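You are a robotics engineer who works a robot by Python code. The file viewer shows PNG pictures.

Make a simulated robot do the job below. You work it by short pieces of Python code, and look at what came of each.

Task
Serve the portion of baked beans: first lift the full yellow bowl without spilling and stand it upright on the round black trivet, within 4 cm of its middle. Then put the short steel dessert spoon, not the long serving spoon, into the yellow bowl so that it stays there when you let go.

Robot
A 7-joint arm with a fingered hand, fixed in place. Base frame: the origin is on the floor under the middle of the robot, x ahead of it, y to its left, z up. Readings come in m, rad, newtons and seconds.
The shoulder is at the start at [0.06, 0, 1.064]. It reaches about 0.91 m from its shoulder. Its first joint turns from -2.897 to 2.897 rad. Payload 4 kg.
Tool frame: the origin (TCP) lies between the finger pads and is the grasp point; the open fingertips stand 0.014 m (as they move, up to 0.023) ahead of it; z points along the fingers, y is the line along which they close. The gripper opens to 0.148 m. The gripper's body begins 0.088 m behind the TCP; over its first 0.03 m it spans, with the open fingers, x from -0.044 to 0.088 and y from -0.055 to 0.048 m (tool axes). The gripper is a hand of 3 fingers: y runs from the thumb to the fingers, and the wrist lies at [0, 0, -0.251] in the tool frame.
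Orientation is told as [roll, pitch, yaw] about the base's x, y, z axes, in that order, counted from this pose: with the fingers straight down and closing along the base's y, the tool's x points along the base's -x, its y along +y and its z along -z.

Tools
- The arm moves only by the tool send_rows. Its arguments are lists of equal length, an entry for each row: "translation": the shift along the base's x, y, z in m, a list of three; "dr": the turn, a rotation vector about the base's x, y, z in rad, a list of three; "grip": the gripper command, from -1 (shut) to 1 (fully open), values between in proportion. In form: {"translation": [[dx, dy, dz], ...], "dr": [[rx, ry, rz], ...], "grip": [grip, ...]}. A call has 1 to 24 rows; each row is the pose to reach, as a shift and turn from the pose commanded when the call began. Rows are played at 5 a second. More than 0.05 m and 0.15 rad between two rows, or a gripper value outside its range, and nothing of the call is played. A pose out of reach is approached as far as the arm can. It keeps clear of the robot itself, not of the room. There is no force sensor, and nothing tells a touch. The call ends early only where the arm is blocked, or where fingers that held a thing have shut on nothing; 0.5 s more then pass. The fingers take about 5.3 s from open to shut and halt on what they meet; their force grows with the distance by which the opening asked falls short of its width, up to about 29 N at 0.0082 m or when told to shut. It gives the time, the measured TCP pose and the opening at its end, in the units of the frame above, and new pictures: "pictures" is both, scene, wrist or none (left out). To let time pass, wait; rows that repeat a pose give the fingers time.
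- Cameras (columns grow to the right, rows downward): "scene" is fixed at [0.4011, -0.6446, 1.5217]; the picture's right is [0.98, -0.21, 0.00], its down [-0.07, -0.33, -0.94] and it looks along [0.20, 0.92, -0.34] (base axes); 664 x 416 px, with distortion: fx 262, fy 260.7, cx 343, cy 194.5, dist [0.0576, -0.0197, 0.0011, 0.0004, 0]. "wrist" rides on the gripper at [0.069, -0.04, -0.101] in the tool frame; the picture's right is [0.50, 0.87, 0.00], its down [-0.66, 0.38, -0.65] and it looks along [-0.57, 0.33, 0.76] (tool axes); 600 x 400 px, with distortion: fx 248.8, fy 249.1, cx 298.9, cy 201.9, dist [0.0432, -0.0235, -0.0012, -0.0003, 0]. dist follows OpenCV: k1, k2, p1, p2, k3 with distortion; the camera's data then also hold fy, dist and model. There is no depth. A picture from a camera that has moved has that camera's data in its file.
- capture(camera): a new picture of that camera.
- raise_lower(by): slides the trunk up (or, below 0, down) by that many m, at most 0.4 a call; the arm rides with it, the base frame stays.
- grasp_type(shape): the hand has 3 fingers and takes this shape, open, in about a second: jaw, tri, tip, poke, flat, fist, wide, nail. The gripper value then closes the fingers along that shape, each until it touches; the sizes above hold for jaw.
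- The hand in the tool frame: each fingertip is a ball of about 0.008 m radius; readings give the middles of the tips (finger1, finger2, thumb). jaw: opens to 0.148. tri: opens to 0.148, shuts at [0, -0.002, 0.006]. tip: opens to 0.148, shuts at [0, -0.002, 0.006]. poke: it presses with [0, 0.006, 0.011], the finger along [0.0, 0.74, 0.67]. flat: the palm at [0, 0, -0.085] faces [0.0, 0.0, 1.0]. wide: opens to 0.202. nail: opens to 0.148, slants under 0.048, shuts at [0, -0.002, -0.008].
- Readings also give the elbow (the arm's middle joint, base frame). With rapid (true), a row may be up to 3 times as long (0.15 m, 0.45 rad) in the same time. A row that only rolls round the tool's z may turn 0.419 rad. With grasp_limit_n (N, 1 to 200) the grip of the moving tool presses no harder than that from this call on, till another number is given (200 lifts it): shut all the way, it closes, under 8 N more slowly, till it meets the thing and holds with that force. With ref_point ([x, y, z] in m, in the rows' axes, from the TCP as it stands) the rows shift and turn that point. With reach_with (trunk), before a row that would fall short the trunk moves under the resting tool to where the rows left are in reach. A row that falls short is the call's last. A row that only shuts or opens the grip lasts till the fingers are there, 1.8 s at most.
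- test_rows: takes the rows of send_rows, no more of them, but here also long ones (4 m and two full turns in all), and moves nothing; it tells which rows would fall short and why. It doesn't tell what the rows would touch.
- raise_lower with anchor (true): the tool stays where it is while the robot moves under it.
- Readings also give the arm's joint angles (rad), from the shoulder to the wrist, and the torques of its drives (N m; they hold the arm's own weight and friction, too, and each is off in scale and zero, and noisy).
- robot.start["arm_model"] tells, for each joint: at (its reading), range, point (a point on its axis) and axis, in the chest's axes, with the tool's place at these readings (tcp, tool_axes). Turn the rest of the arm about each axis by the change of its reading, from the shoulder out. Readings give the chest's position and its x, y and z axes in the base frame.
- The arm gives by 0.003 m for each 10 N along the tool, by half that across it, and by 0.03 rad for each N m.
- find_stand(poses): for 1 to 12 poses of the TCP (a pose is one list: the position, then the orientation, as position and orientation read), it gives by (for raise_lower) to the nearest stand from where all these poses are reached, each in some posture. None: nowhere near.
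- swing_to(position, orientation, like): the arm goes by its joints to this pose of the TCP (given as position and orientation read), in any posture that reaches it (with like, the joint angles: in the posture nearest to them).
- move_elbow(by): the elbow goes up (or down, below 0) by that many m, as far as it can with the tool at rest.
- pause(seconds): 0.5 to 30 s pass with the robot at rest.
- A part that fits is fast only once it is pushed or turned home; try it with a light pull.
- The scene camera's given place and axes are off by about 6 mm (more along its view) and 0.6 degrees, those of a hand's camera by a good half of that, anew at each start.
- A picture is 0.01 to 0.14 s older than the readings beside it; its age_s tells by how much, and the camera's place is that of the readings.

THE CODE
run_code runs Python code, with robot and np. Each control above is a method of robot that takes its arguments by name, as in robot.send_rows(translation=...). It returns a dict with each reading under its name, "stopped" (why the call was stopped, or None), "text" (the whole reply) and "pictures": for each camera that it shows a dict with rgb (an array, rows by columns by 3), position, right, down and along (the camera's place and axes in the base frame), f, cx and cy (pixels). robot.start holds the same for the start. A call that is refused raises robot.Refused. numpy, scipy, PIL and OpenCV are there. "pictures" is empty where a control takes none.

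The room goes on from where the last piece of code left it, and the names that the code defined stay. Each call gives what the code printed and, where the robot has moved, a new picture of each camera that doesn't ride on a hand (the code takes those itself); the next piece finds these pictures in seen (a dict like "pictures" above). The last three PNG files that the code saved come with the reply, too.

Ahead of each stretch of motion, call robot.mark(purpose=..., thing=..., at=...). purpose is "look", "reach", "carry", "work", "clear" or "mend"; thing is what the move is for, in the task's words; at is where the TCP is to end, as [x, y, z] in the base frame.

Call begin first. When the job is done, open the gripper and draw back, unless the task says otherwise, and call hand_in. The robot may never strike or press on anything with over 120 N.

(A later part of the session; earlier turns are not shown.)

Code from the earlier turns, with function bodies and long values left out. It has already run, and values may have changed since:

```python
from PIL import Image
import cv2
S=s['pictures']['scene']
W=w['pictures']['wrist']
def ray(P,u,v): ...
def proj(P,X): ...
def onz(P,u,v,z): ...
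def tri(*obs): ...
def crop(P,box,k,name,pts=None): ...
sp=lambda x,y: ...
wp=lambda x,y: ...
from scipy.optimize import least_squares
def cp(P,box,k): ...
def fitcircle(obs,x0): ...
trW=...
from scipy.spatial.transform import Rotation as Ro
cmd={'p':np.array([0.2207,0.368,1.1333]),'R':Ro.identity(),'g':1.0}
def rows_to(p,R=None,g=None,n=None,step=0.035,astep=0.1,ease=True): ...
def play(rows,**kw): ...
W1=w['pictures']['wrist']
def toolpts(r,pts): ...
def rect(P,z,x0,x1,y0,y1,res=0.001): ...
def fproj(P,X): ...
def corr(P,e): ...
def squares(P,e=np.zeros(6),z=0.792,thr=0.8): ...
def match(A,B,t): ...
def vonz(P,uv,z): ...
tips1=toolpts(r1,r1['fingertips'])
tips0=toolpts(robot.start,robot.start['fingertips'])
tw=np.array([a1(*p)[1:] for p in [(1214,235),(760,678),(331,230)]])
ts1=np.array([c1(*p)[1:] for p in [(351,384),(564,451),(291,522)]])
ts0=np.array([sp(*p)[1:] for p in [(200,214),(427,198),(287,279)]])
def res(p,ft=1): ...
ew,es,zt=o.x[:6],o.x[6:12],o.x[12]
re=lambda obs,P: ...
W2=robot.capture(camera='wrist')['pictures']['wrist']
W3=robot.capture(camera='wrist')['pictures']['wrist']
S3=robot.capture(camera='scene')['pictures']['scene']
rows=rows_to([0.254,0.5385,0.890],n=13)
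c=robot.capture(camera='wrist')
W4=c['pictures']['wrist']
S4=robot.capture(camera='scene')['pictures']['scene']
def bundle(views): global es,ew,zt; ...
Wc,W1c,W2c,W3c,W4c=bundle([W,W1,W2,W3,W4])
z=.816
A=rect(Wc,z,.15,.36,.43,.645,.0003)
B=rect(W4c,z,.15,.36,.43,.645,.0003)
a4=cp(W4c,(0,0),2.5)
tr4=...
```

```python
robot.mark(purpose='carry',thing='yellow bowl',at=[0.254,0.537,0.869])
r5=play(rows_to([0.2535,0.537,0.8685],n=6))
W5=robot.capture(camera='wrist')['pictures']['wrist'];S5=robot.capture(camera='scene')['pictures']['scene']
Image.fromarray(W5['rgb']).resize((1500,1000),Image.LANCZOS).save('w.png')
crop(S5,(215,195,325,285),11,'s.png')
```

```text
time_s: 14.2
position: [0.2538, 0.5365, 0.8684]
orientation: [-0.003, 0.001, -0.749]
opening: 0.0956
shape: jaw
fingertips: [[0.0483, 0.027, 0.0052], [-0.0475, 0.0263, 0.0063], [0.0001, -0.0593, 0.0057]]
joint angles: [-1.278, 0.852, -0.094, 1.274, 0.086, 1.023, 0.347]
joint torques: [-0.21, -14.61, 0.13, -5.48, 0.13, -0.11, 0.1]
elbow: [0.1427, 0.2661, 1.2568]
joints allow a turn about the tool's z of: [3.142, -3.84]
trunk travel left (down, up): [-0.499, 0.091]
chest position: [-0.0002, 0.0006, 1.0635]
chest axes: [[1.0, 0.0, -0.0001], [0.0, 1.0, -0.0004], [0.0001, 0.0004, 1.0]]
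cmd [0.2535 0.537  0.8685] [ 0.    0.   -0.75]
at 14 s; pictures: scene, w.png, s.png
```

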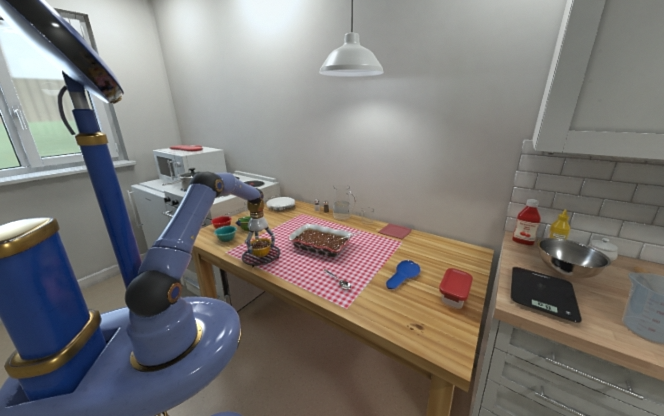

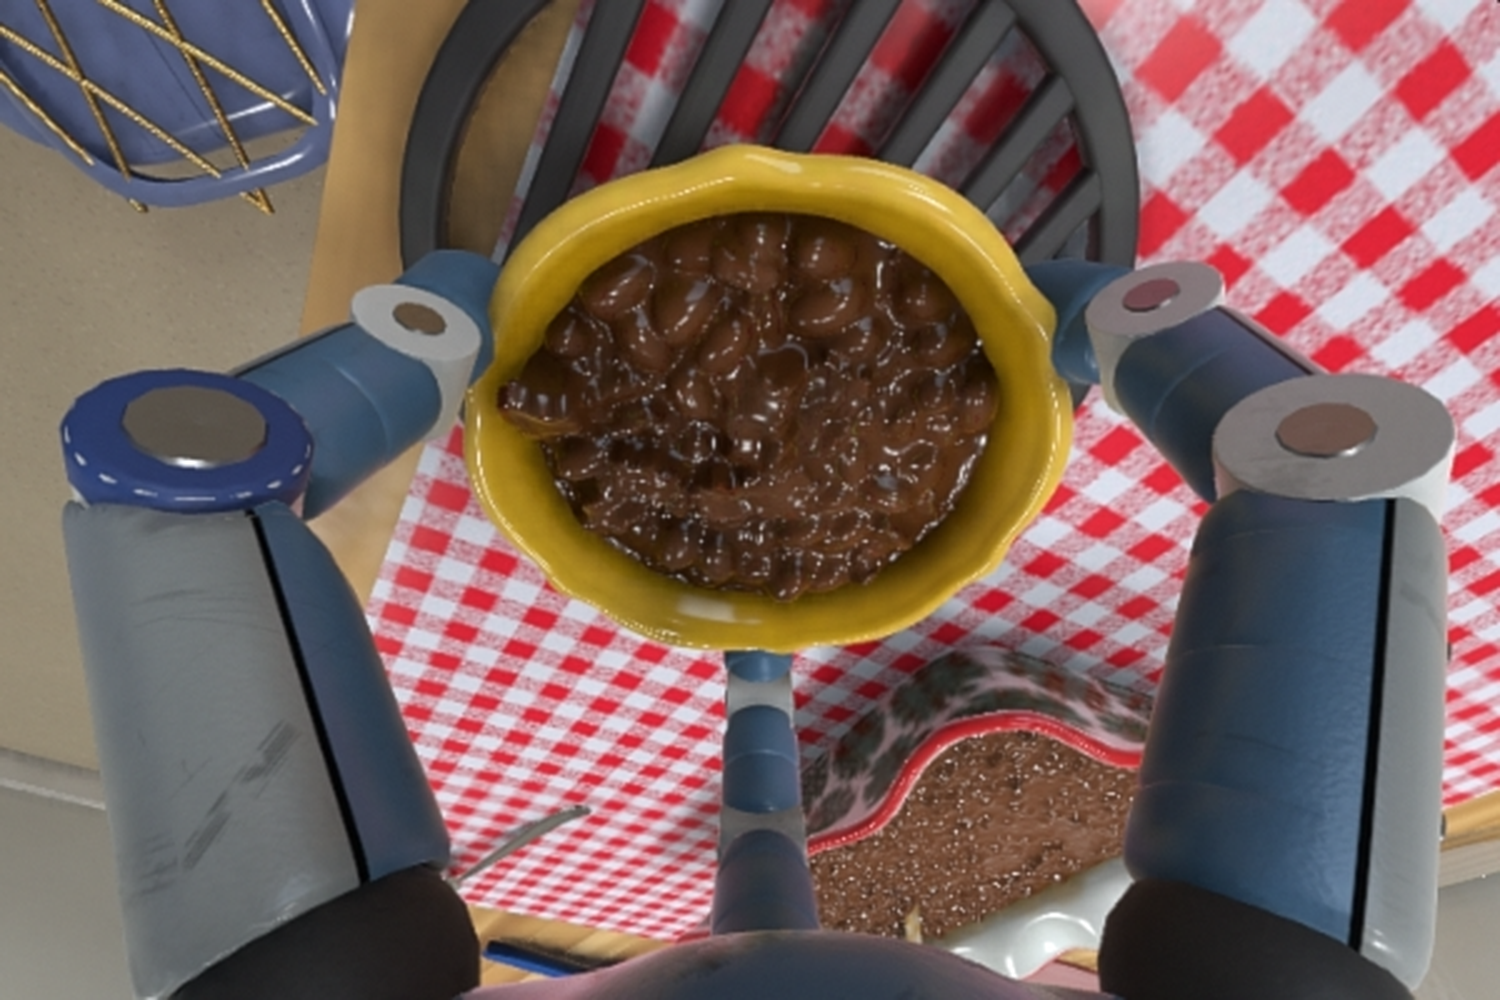

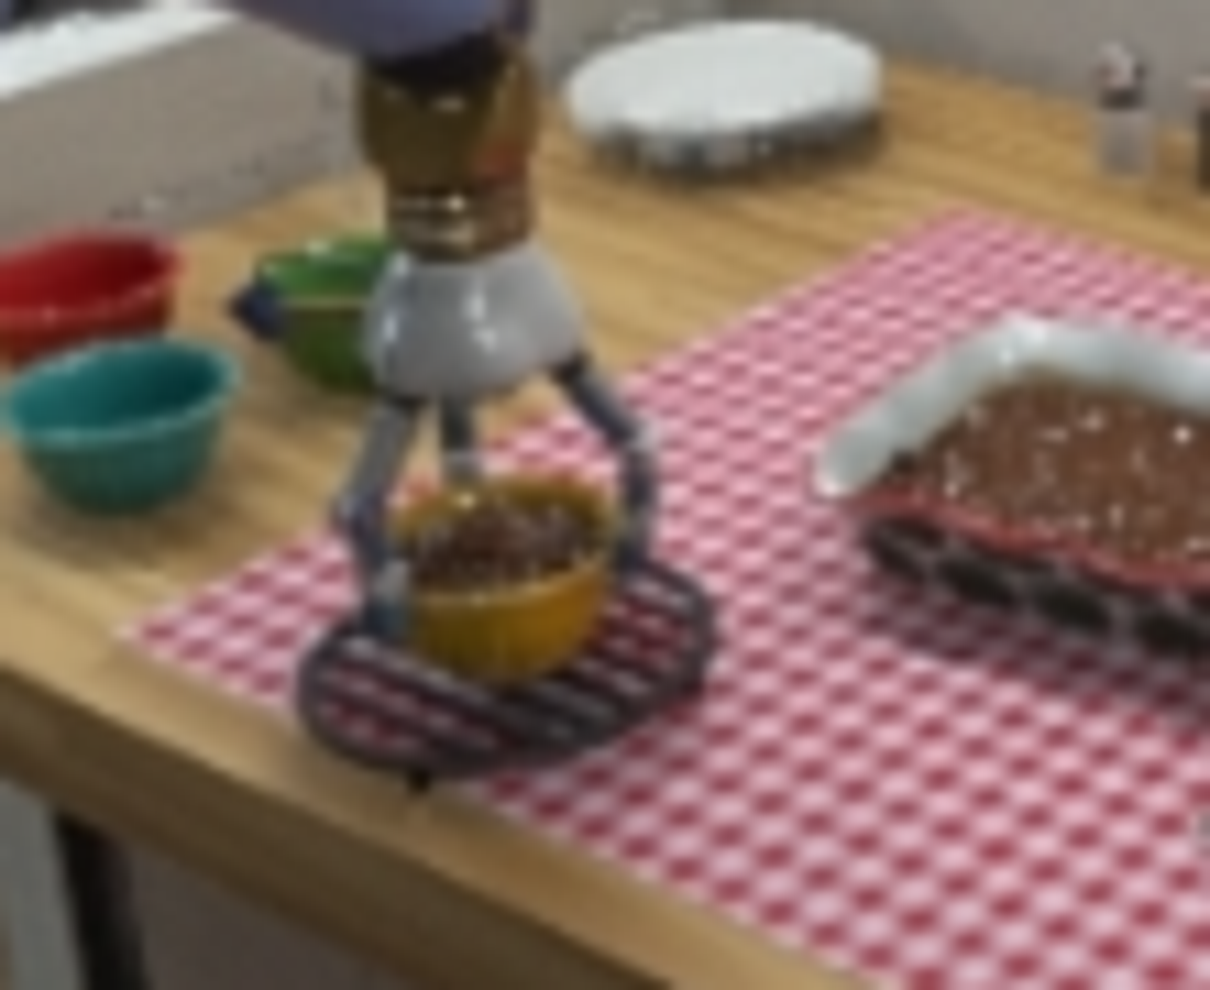

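```python
r6=play(rows_to([0.2535,0.537,0.866],n=2))
W6=robot.capture(camera='wrist')['pictures']['wrist']
Image.fromarray(W6['rgb']).resize((1500,1000),Image.LANCZOS).save('w.png')
```

```text
time_s: 14.8
position: [0.2542, 0.537, 0.8684]
orientation: [-0.003, 0.003, -0.749]
opening: 0.0951
shape: jaw
fingertips: [[0.0468, 0.0264, 0.0068], [-0.0475, 0.0263, 0.0063], [-0.0003, -0.0591, 0.0058]]
joint angles: [-1.278, 0.855, -0.093, 1.271, 0.086, 1.023, 0.347]
joint torques: [0.48, -13.03, 0.49, -5.38, 0.2, -0.23, 0.1]
elbow: [0.1421, 0.2655, 1.2579]
joints allow a turn about the tool's z of: [3.142, -3.84]
trunk travel left (down, up): [-0.499, 0.091]
chest position: [-0.0003, 0.0003, 1.0635]
chest axes: [[1.0, 0.0, 0.0], [0.0, 1.0, -0.0002], [0.0, 0.0002, 1.0]]
cmd [0.2535 0.537  0.866 ] [ 0.    0.   -0.75]
at 15 s; pictures: scene, w.png
```

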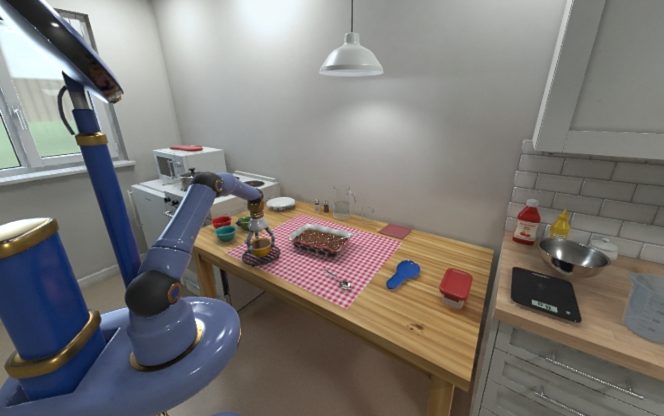

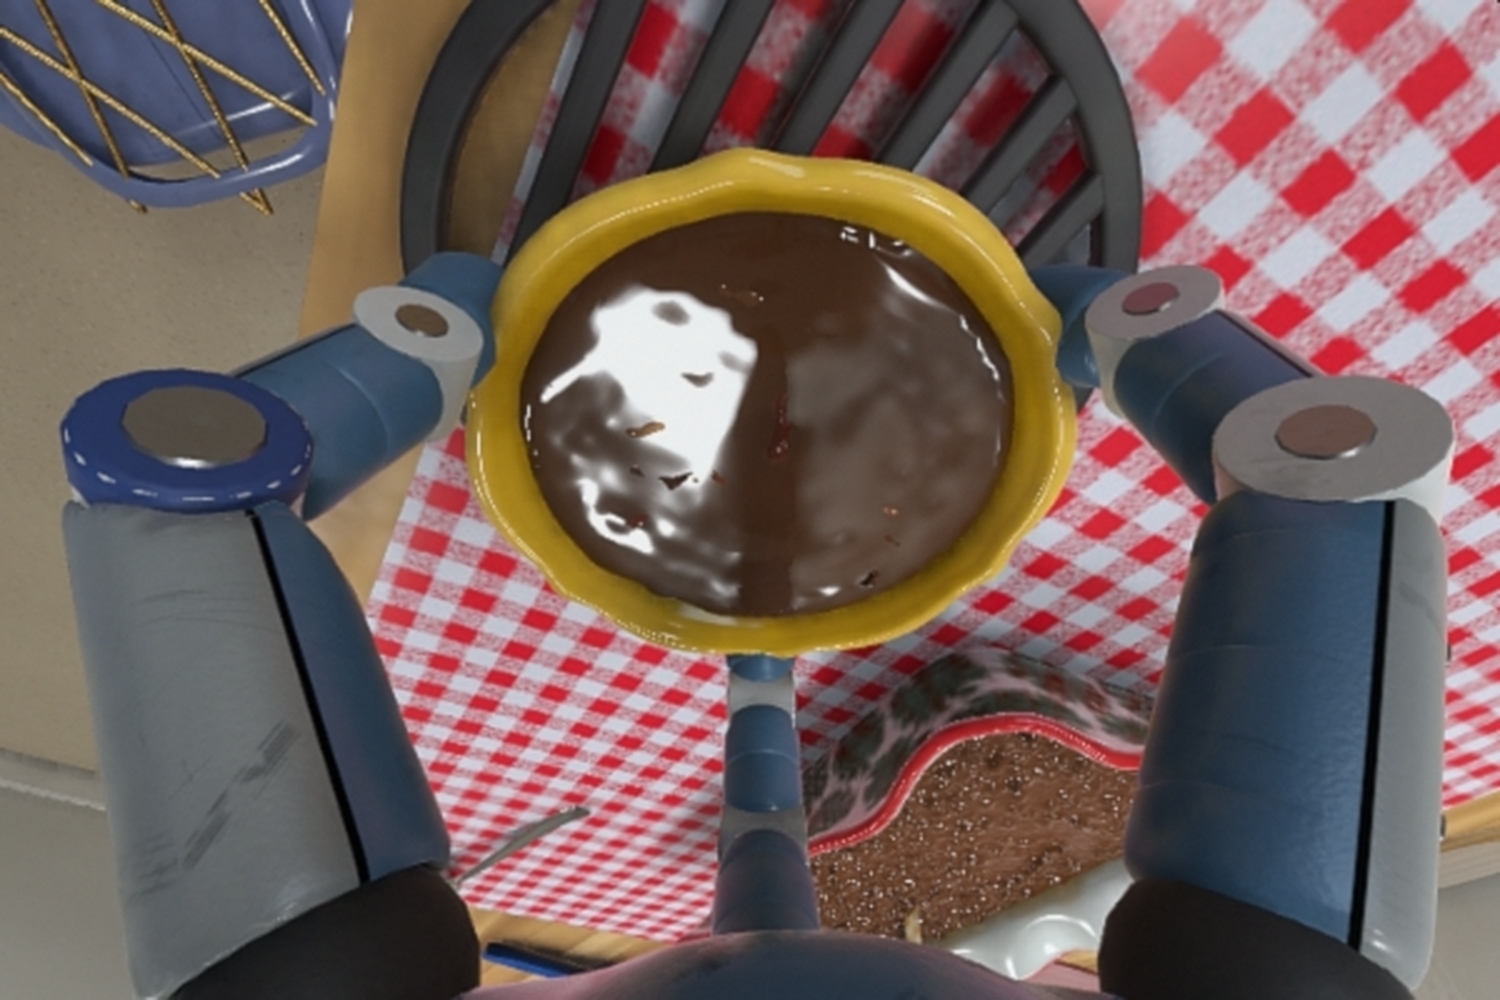

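```python
Wc,W1c,W2c,W3c,W4c,W5c=bundle([W,W1,W2,W3,W4,W5]); Sc=corr(S,es)
ims=[rect(P,0.807,.50,.66,.17,.40,.0005) for P in (Wc,W1c,W2c,W3c,W5c,Sc)]
Image.fromarray(np.vstack([np.hstack(ims[:3]),np.hstack(ims[3:])])).resize((1440,1380)).save('a.png')
crop(W1,(155,200,275,285),12,'w.png')
```

```text
[-0.0031 -0.0001  0.0053 -0.0062 -0.0034 -0.0061] [0.0022 0.0053 0.0021 0.0044 0.002  0.0003] 0.7994 0.36
[[ 0.     -0.001  -0.0003  0.0003  0.0014  0.0007]
 [-0.0006 -0.0003 -0.0004  0.0013  0.0006 -0.0011]
 [ 0.0003 -0.0004  0.0007 -0.0001 -0.0008  0.0001]
 [ 0.0012  0.0001 -0.0003 -0.0001 -0.0006  0.0008]
 [ 0.0002  0.0008  0.0002 -0.0014 -0.0003 -0.0007]
 [-0.0003  0.0003  0.0004 -0.0002  0.0003 -0.0001]]
at 15 s; pictures: a.png, w.png
```

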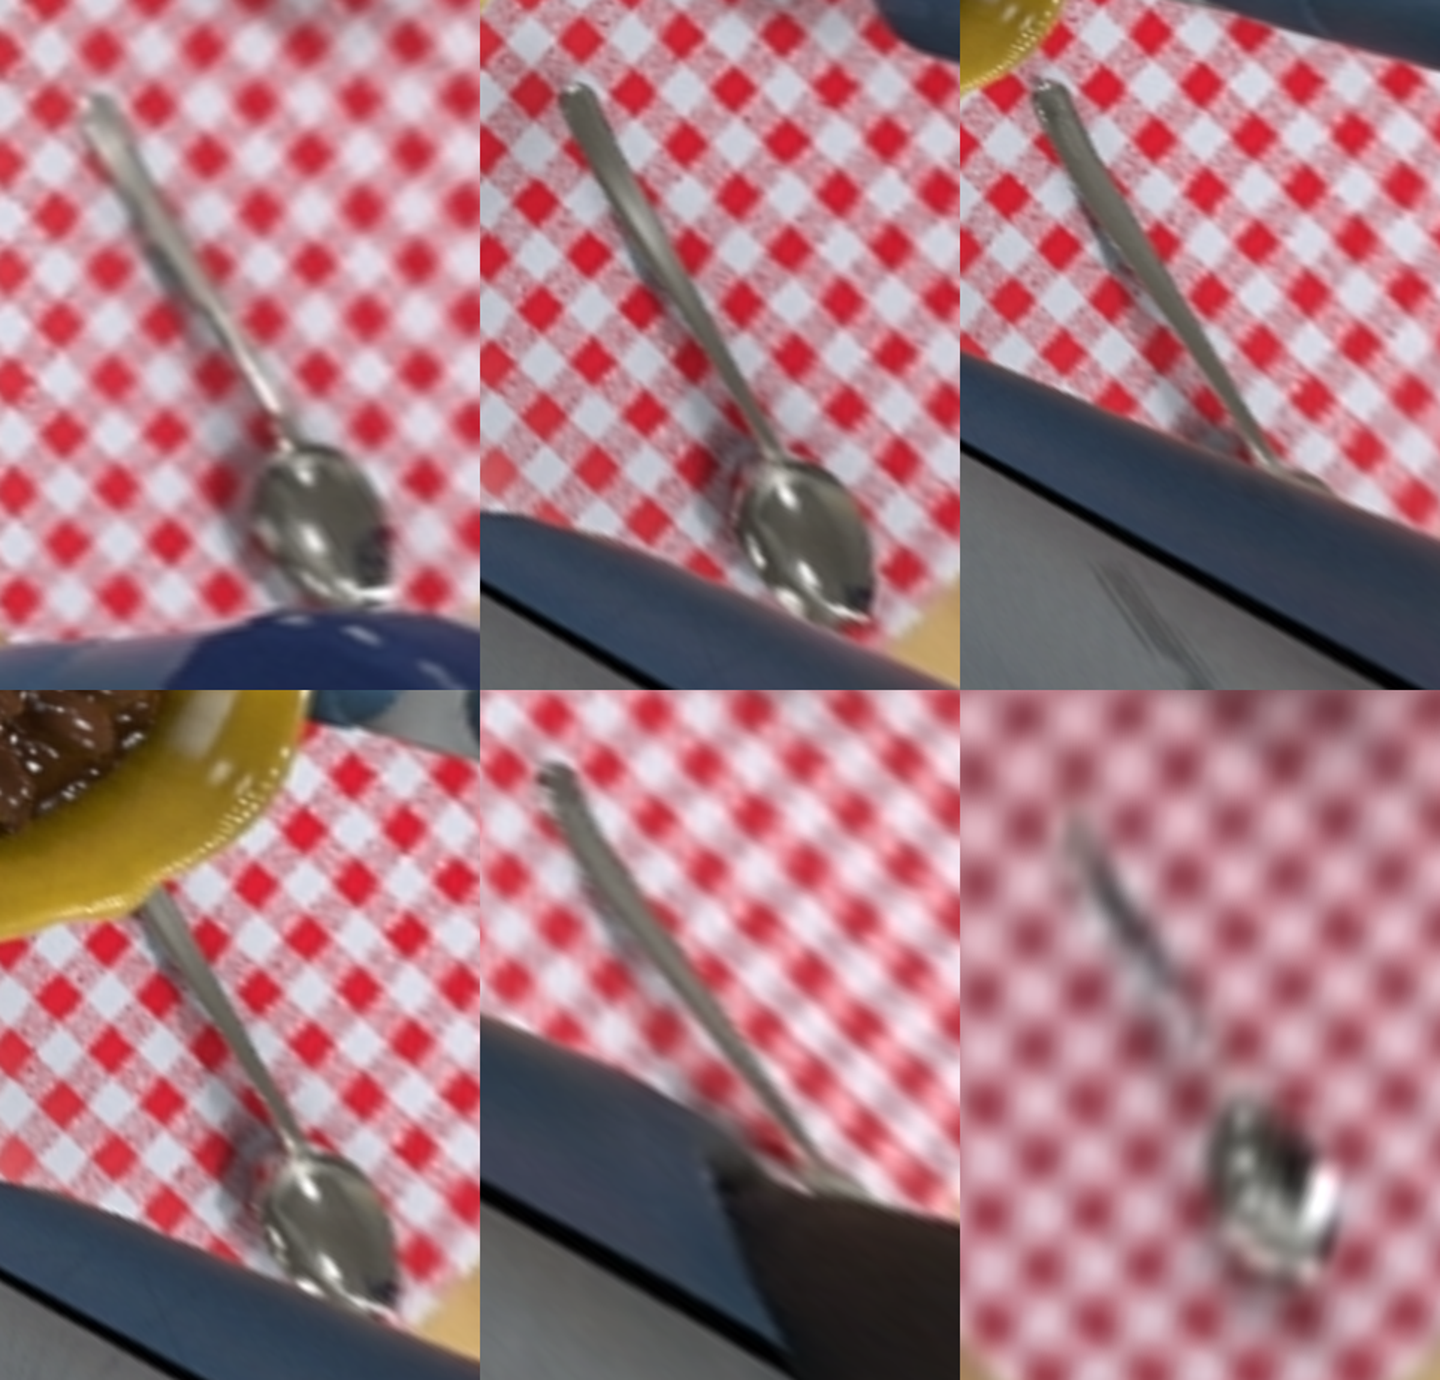

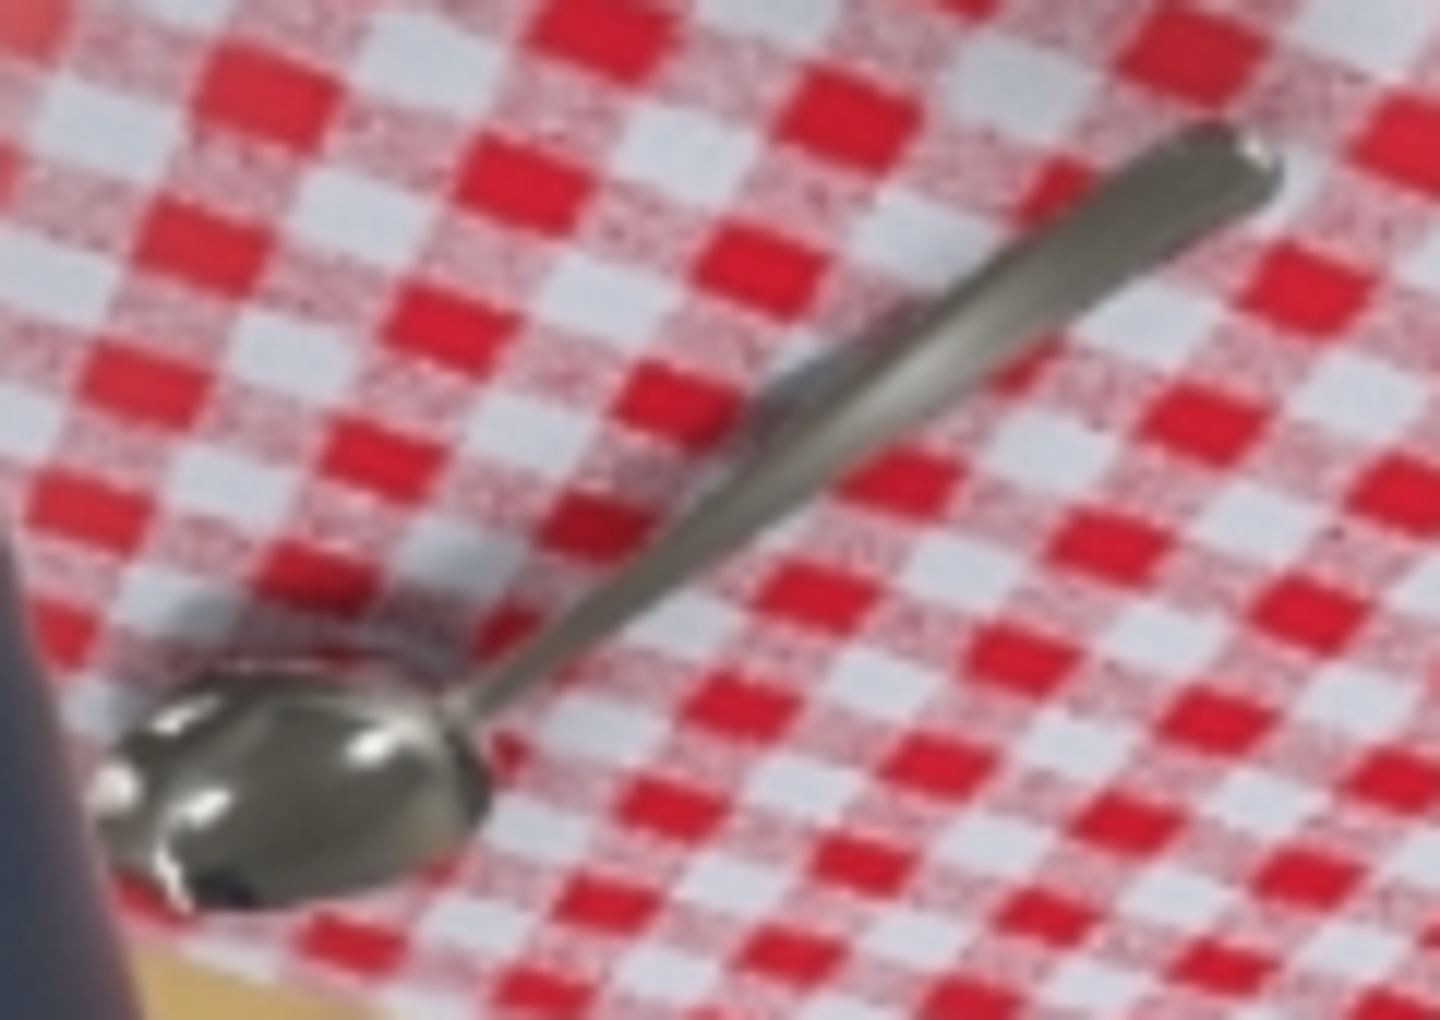

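```python
def rp(P,x,y,col,row):
    X=[.50+(x-480*col)/3000,.40-(y-690*row)/3000,.807]; return (P,*fproj(P,X)[0])
end=tri(rp(Wc,94,94,0,0),rp(W1c,572,86,1,0),rp(W2c,1042,81,2,0),rp(W5c,549,762,1,1));print('end',end)
neck=tri(rp(Wc,290,446,0,0),rp(W1c,778,462,1,0),rp(W3c,300,1152,0,1),rp(Sc,1226,1098,2,1));print('neck',neck)
tip=tri(rp(Wc,366,605,0,0),rp(W1c,856,627,1,0),rp(Sc,1304,1272,2,1));print('tip',tip)
E,N,T=end[0],neck[0],tip[0]; print(np.linalg.norm(T-E),np.degrees(np.arctan2(*(N-E)[1::-1])))
u=(N-E)[:2]/np.linalg.norm((N-E)[:2]); G=E[:2]+0.053*u; print(G)
yaw=np.arctan2(u[1],u[0]); Rs=Ro.from_euler('z',yaw)
robot.mark(purpose='clear',thing='yellow bowl',at=[0.2535,0.537,0.93])
play(dict(translation=[[0,0,0]],dr=[[0,0,0]],grip=[0.55]))
print(robot.grasp_type(shape='nail')['text']); cmd['g']=1.
r7=play(rows_to([0.2535,0.537,0.925],n=4))
W7=robot.capture(camera='wrist')['pictures']['wrist']
Image.fromarray(W7['rgb']).resize((1500,1000),Image.LANCZOS).save('w.png')
```

```text
end (array([0.5362, 0.369 , 0.8008]), [0.0006, 0.0004, 0.0006, 0.0002])
neck (array([0.5882, 0.2542, 0.8152]), [0.0014, 0.0011, 0.0012, 0.0016])
tip (array([0.6145, 0.2001, 0.8135]), [0.0004, 0.0015, 0.0019])
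0.1865995444796155 -65.6312957404256
[0.55806817 0.32072181]
time_s: 16.5
position: [0.2542, 0.5386, 0.8661]
orientation: [-0.003, 0.003, -0.749]
opening: 0.1141
shape: jaw
fingertips: [[0.056, 0.0336, 0.0059], [-0.0561, 0.0324, 0.0058], [0.0009, -0.0667, 0.0061]]
joint angles: [-1.278, 0.857, -0.093, 1.272, 0.086, 1.019, 0.347]
joint torques: [-0.11, -12.57, 0.3, -4.81, 0.15, -0.06, 0.11]
elbow: [0.1432, 0.2655, 1.2559]
joints allow a turn about the tool's z of: [3.142, -3.84]
trunk travel left (down, up): [-0.499, 0.091]
chest position: [-0.0003, 0.0004, 1.0635]
chest axes: [[1.0, 0.0, 0.0], [0.0, 1.0, -0.0002], [0.0, 0.0002, 1.0]]
cmd [0.2535 0.537  0.866 ] [ 0.    0.   -0.75]
time_s: 17.4
position: [0.2542, 0.5386, 0.8661]
orientation: [-0.003, 0.003, -0.749]
opening: 0.1465
shape: nail
fingertips: [[0.071, 0.0413, 0.0059], [-0.071, 0.042, 0.0063], [-0.0009, -0.082, 0.0055]]
joint angles: [-1.278, 0.857, -0.093, 1.272, 0.086, 1.019, 0.347]
joint torques: [-0.07, -12.47, 0.05, -4.75, 0.18, -0.07, 0.14]
elbow: [0.1432, 0.2655, 1.2559]
trunk travel left (down, up): [-0.499, 0.091]
chest position: [-0.0003, 0.0004, 1.0635]
chest axes: [[1.0, 0.0, 0.0], [0.0, 1.0, -0.0002], [0.0, 0.0002, 1.0]]
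time_s: 18.5
position: [0.253, 0.5372, 0.924]
orientation: [-0.003, 0.003, -0.749]
opening: 0.1478
shape: nail
fingertips: [[0.071, 0.0413, 0.0059], [-0.071, 0.042, 0.0063], [-0.0004, -0.0833, 0.0063]]
joint angles: [-1.278, 0.778, -0.093, 1.225, 0.073, 1.143, 0.358]
joint torques: [-0.09, -11.81, 0.11, -5.18, 0.12, 0.0, 0.17]
elbow: [0.1384, 0.2495, 1.2787]
joints allow a turn about the tool's z of: [2.967, -3.84]
trunk travel left (down, up): [-0.499, 0.091]
chest position: [-0.0003, 0.0003, 1.0635]
chest axes: [[1.0, 0.0, 0.0], [0.0, 1.0, -0.0002], [0.0, 0.0002, 1.0]]
cmd [0.2535 0.537  0.925 ] [ 0.    0.   -0.75]
at 19 s; pictures: scene, w.png
```

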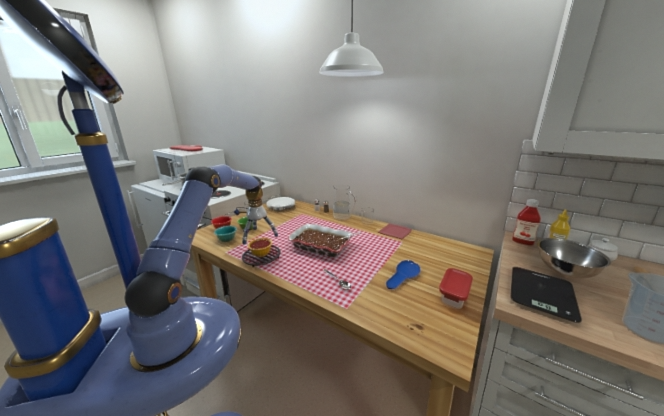

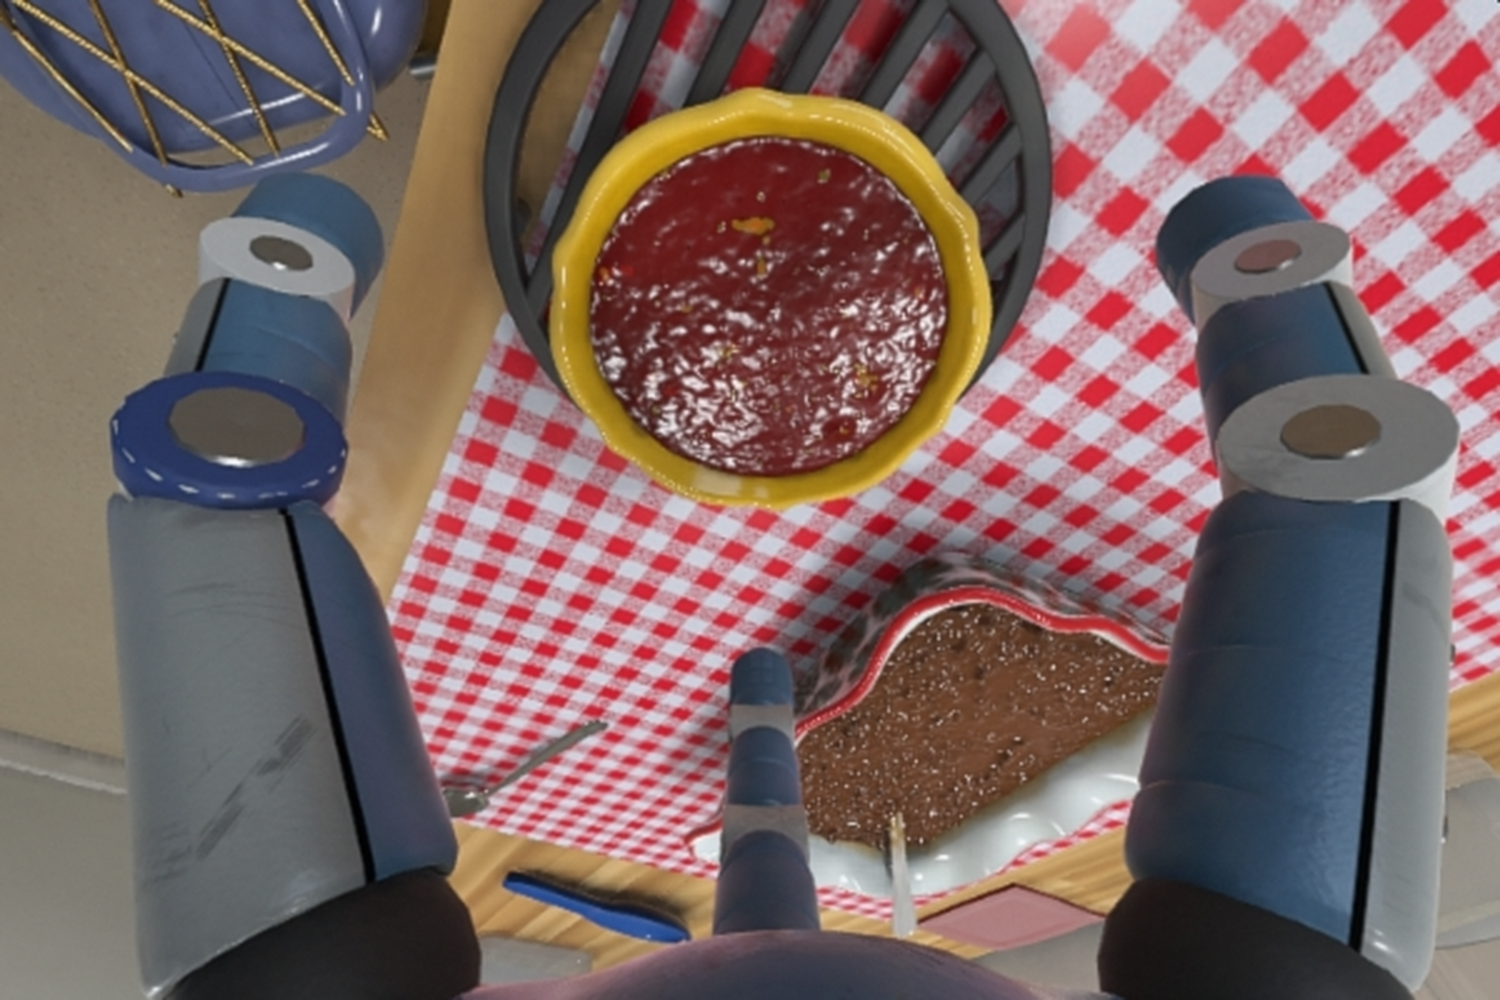

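```python
W7c=corr(W7,ew);a7=cp(W7c,(0,0),2.5)
rim7=[a7(*p) for p in [(553,260),(585,190),(660,117),(750,87),(850,100),(925,155),(976,220),(991,310),(948,418),(880,480),(780,508),(690,497),(607,445),(557,360)]]
print(fitcircle(rim7+[(corr(W6,ew),u_,v_) for _,u_,v_ in [a7(*p) for p in [(745,148),(1058,320),(1076,420),(1000,572),(780,655),(560,592),(469,420)]]],[.25,.54,.87,.056]))
Image.fromarray(robot.capture(camera='wrist')['pictures']['wrist']['rgb']).save('w0.png')
robot.mark(purpose='reach',thing='short steel dessert spoon',at=[float(G[0]),float(G[1]),0.804])
gp=2*0.024/0.148-1
rows=rows_to([G[0],G[1],0.845],Rs,g=gp,n=20)
for i,t in enumerate(rows['translation']):
    k=min(1,(i+1)/17); k=3*k*k-2*k**3; t[0]=(G[0]-cmd['p'][0])*k; t[1]=(G[1]-cmd['p'][1])*k
    k=max(0,(i-8)/11); t[2]=(0.845-cmd['p'][2])*(3*k*k-2*k**3)
r8=play(rows)
W8=robot.capture(camera='wrist')['pictures']['wrist']
Image.fromarray(W8['rgb']).resize((1500,1000),Image.LANCZOS).save('w.png')
```

```text
(array([0.254 , 0.5382, 0.8722, 0.0564]), array([-0.0004, -0.0007,  0.0001,  0.0005,  0.0005, -0.0007,  0.0005,
        0.0008,  0.0002,  0.0007, -0.0003, -0.    , -0.0002, -0.0005,
        0.001 , -0.0011, -0.001 , -0.0001, -0.0004,  0.0012,  0.0001]))
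time_s: 23.1
position: [0.5574, 0.3191, 0.8456]
orientation: [-0.003, -0.001, -1.145]
opening: 0.0234
shape: nail
fingertips: [[0.0171, 0.0097, -0.0081], [-0.0167, 0.0097, -0.0071], [0.0003, -0.0202, -0.0078]]
joint angles: [-0.679, 0.962, -0.202, 1.15, 0.19, 1.052, 0.042]
joint torques: [-0.24, -12.83, -0.62, -5.04, 0.14, -0.06, 0.13]
elbow: [0.2933, 0.1783, 1.2278]
joints allow a turn about the tool's z of: [3.316, -3.491]
trunk travel left (down, up): [-0.499, 0.091]
chest position: [-0.0002, 0.0003, 1.0631]
chest axes: [[1.0, 0.0, -0.0001], [0.0, 1.0, -0.0002], [0.0001, 0.0002, 1.0]]
cmd [0.5581 0.3207 0.845 ] [ 0.     0.    -1.145]
at 23 s; pictures: scene, w0.png, w.png
```

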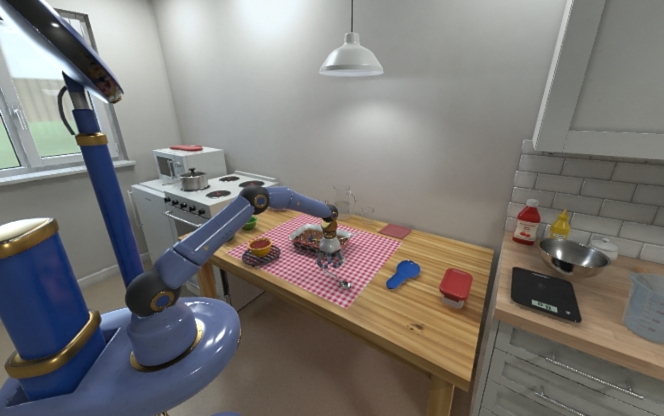

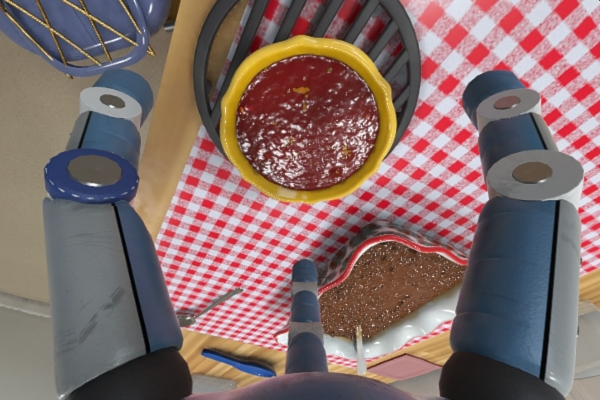

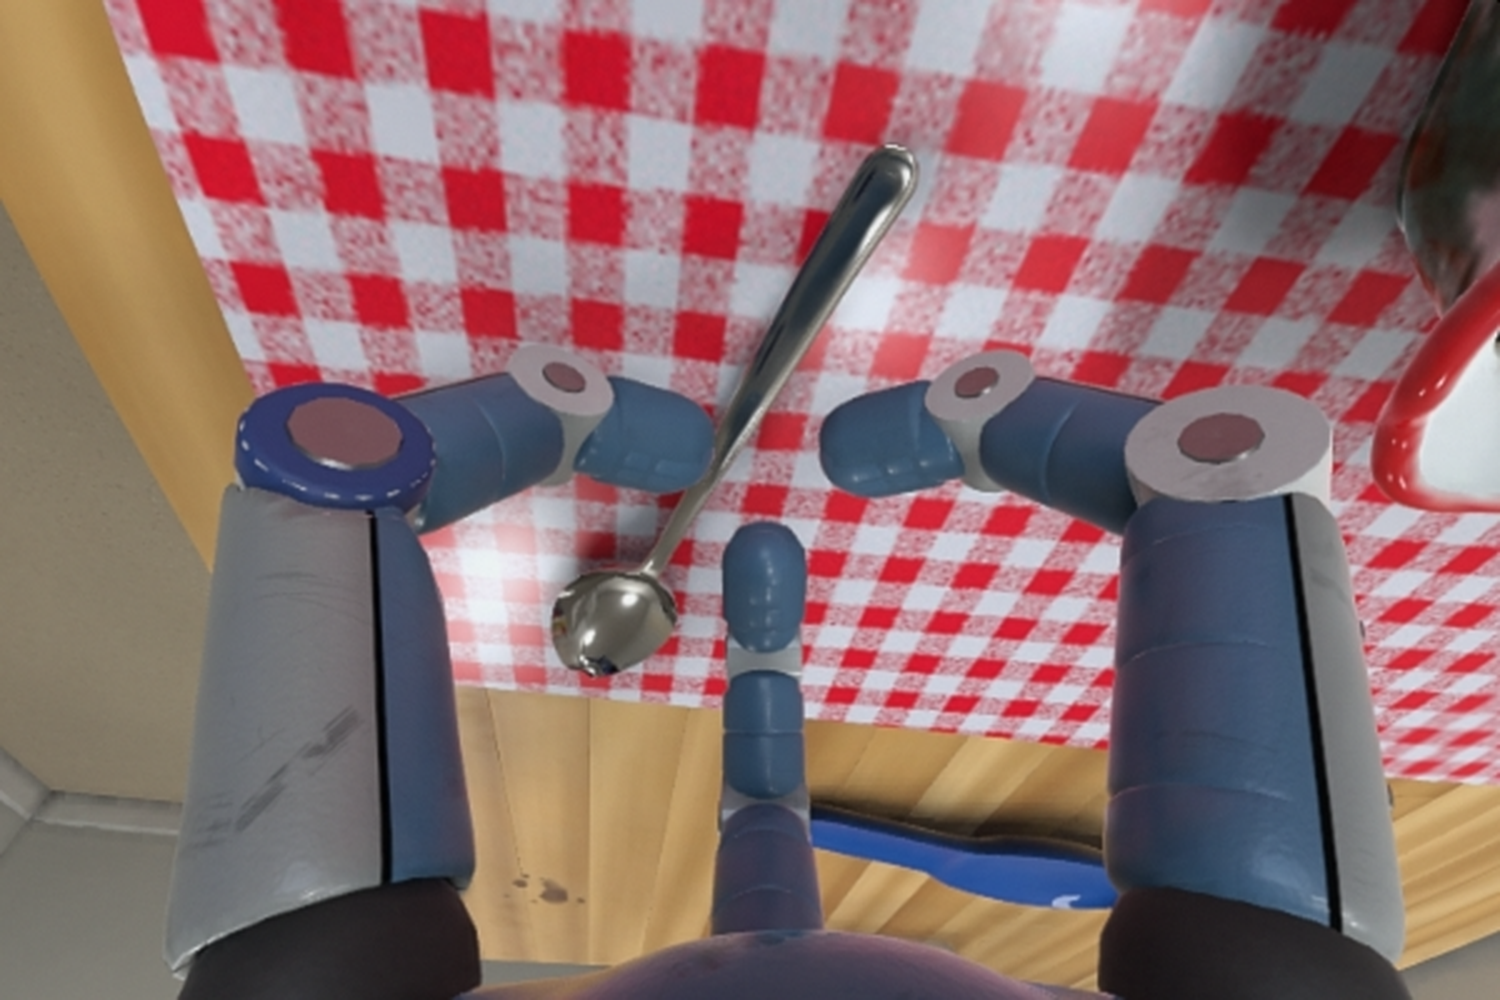

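```python
Wc,W1c,W2c,W3c,W4c,W5c,W7c,W8c=bundle([W,W1,W2,W3,W4,W5,W7,W8]); Sc=corr(S,es)
a8=cp(W8c,(0,0),2.5)
w1=cp(W1c,(155,200),12)
end=tri(w1(1268,140),rp(W2c,1042,81,2,0),rp(W5c,549,762,1,1),a8(903,148));print('end',end)
neck=tri(rp(Wc,290,446,0,0),w1(452,715),rp(W3c,300,1152,0,1),a8(648,572),rp(Sc,1226,1098,2,1));print('neck',neck)
tip=tri(rp(Wc,366,605,0,0),rp(W1c,856,627,1,0),a8(588,675),rp(Sc,1304,1272,2,1));print('tip',tip)
E,N,T=end[0],neck[0],tip[0]
u=np.r_[(N-E)[:2]/np.linalg.norm((N-E)[:2]),0]; v=np.cross([0,0,1],u); print(np.degrees(np.arctan2(u[1],u[0])))
def strip(P,z):
    s,t=np.meshgrid(np.arange(-.01,.2,.00015),np.arange(.0225,-.0225,-.00015))
    X=np.r_[E[:2],z]+s.reshape(-1,1)*u+t.reshape(-1,1)*v; uv=fproj(P,X).astype(np.float32)
    im=cv2.remap(P['rgb'],uv[:,0].reshape(s.shape),uv[:,1].reshape(s.shape),cv2.INTER_CUBIC); im[150,::6]=(0,255,0); return im
Image.fromarray(np.vstack([strip(P,.808) for P in (W8c,W1c,W2c,Wc)])).save('a.png')
for P in (W8c,W1c,W2c,Wc): d=P['position']-np.r_[E[:2],.808]; print((d@u).round(3),(d@v).round(3),d[2].round(3))
```

```text
[-0.003  -0.0001  0.0055 -0.0065 -0.0041 -0.0054] [0.0013 0.0051 0.0015 0.0043 0.003  0.0005] 0.7993 0.33
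[[ 0.0001 -0.001  -0.0004  0.0003  0.0016  0.0006]
 [-0.0005 -0.0002 -0.0005  0.0014  0.0008 -0.0012]
 [ 0.0004 -0.0003  0.0006  0.0001 -0.0007 -0.0001]
 [ 0.0013  0.0002 -0.0004  0.0001 -0.0004  0.0007]
 [ 0.0004  0.0009  0.0001 -0.0013 -0.     -0.0007]
 [-0.0002  0.0004  0.0003 -0.      0.0007 -0.0002]
 [-0.0009  0.0001  0.     -0.0005 -0.001   0.0002]
 [ 0.     -0.0006  0.0002 -0.     -0.0002  0.0002]]
end (array([0.5352, 0.3694, 0.8009]), [0.0003, 0.0002, 0.0005, 0.0005])
neck (array([0.5885, 0.2545, 0.8149]), [0.0017, 0.0011, 0.0009, 0.0006, 0.0018])
tip (array([0.6154, 0.2003, 0.8136]), [0.0004, 0.0008, 0.0023, 0.0027])
-65.11428045167376
-0.011 -0.04 0.135
-0.167 -0.135 0.215
-0.162 -0.133 0.141
-0.121 -0.361 0.423
at 23 s; pictures: a.png
```

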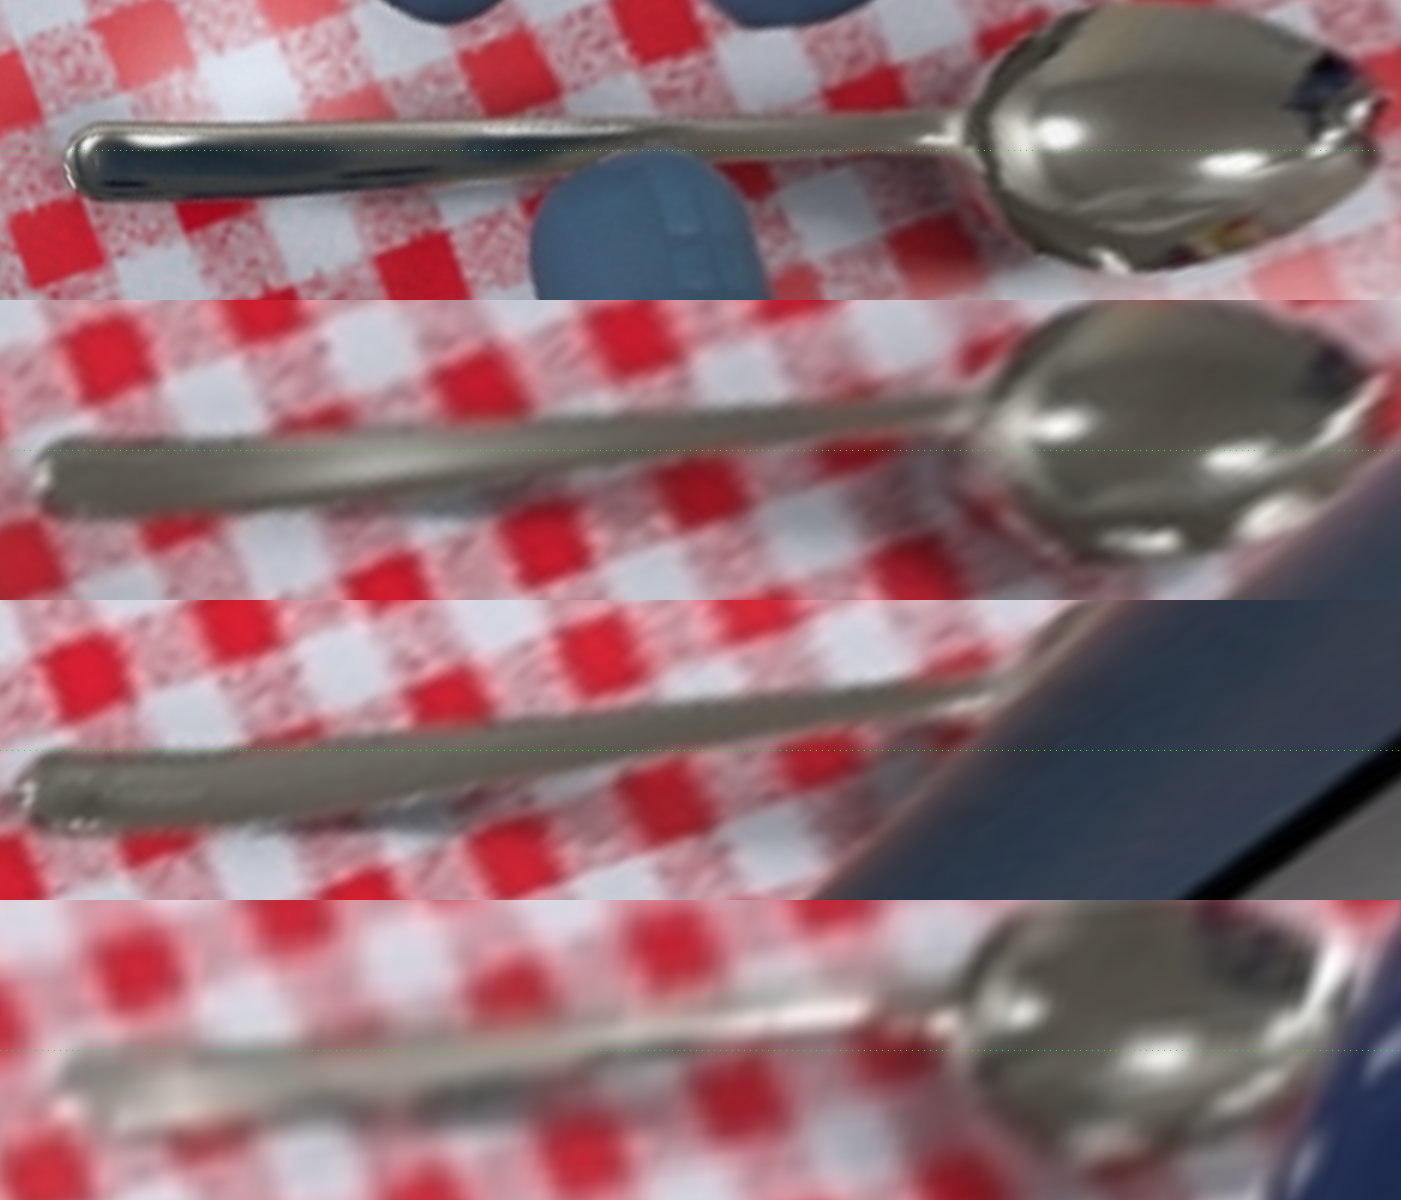

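```python
sG=0.065; yaw=np.arctan2(u[1],u[0]); Rs=Ro.from_euler('z',yaw)
G=E+sG*u+0.0048*v
robot.mark(purpose='reach',thing='short steel dessert spoon',at=[float(G[0]),float(G[1]),0.80])
r9=play(rows_to([G[0],G[1]+0.0005,0.8003],Rs,g=2*0.033/0.148-1,n=7))
W9=robot.capture(camera='wrist')['pictures']['wrist']
Image.fromarray(W9['rgb']).resize((1500,1000),Image.LANCZOS).save('w.png')
d=toolpts(r9,r9['fingertips'])-E; print(d@u,d@v,d[:,2]+E[2])
```

```text
time_s: 24.9
position: [0.5656, 0.3122, 0.8005]
orientation: [0.0, 0.005, -1.136]
opening: 0.0314
shape: nail
fingertips: [[0.0212, 0.0132, -0.0082], [-0.0208, 0.012, -0.008], [0.0001, -0.0242, -0.0075]]
joint angles: [-0.648, 1.042, -0.183, 1.14, 0.197, 0.977, 0.009]
joint torques: [-0.65, -13.58, -0.39, -4.29, 0.14, -0.04, 0.15]
elbow: [0.3085, 0.1819, 1.2056]
joints allow a turn about the tool's z of: [3.316, -3.491]
trunk travel left (down, up): [-0.499, 0.091]
chest position: [-0.0002, 0.0003, 1.0631]
chest axes: [[1.0, 0.0, 0.0], [0.0, 1.0, -0.0002], [0.0, 0.0002, 1.0]]
cmd [0.5669 0.313  0.8003] [ 0.     0.    -1.136]
[0.04351675 0.08551577 0.06463013] [ 0.01669731  0.01551657 -0.02069302] [0.8088059  0.8083959  0.80800041]
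at 25 s; pictures: scene, w.png
```

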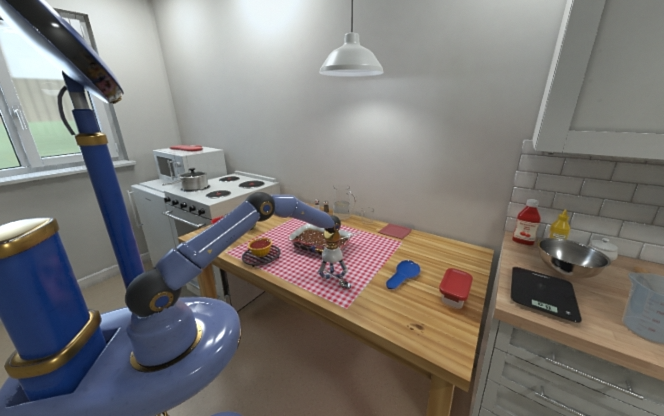

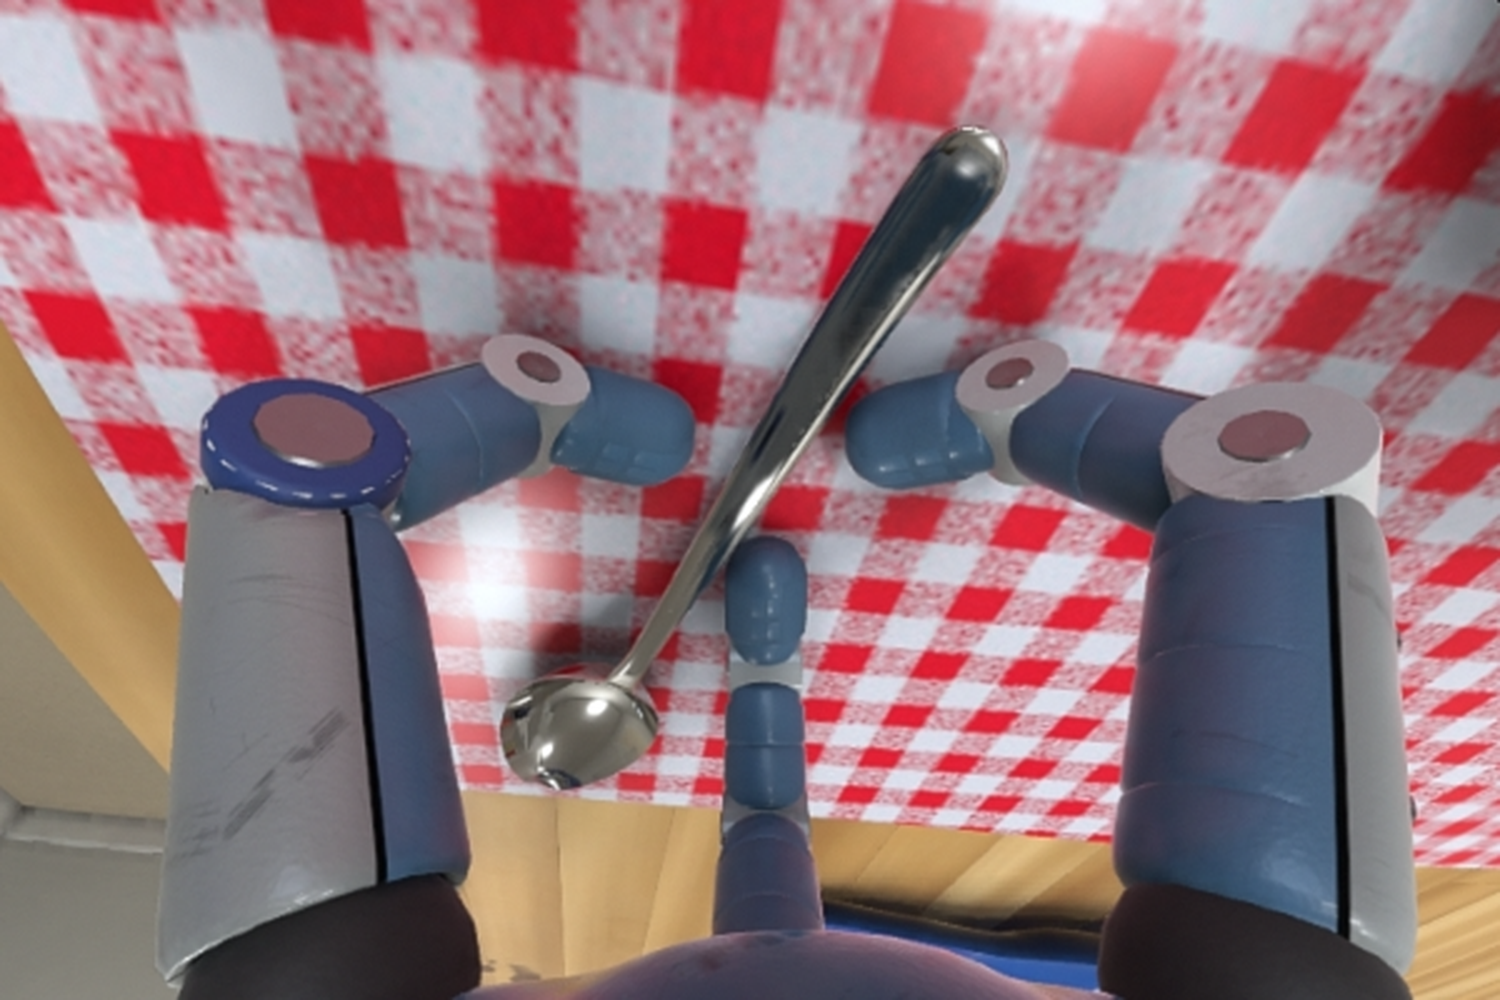

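```python
g0=cmd['g']
r10=play(dict(translation=[[0,0,-.0015]]*3,dr=[[0,0,0]]*3,grip=[g0,-1,-1]),grasp_limit_n=6)
W10=robot.capture(camera='wrist')['pictures']['wrist']
Image.fromarray(W10['rgb']).resize((1500,1000),Image.LANCZOS).save('w.png')
d=toolpts(r10,r10['fingertips'])-E; print(d@u,d@v,d[:,2]+E[2])
```

```text
time_s: 26.7
position: [0.5668, 0.3123, 0.7994]
orientation: [-0.001, 0.005, -1.136]
opening: 0.0127
shape: nail
fingertips: [[0.0082, 0.0075, -0.0107], [-0.0091, 0.0071, -0.0094], [-0.0004, -0.015, -0.0088]]
joint angles: [-0.648, 1.044, -0.183, 1.14, 0.197, 0.976, 0.009]
joint torques: [0.2, -13.02, -0.63, -4.72, 0.06, -0.17, 0.13]
elbow: [0.3111, 0.1822, 1.2042]
joints allow a turn about the tool's z of: [3.316, -3.491]
trunk travel left (down, up): [-0.499, 0.091]
chest position: [-0.0003, 0.0002, 1.0631]
chest axes: [[1.0, 0.0, 0.0], [0.0, 1.0, -0.0001], [0.0, 0.0001, 1.0]]
cmd [0.5669 0.313  0.7988] [ 0.     0.    -1.136]
[0.05694591 0.07423938 0.06554674] [ 0.01214463  0.01175126 -0.01035332] [0.81013336 0.80874728 0.80821289]
at 27 s; pictures: scene, w.png
```

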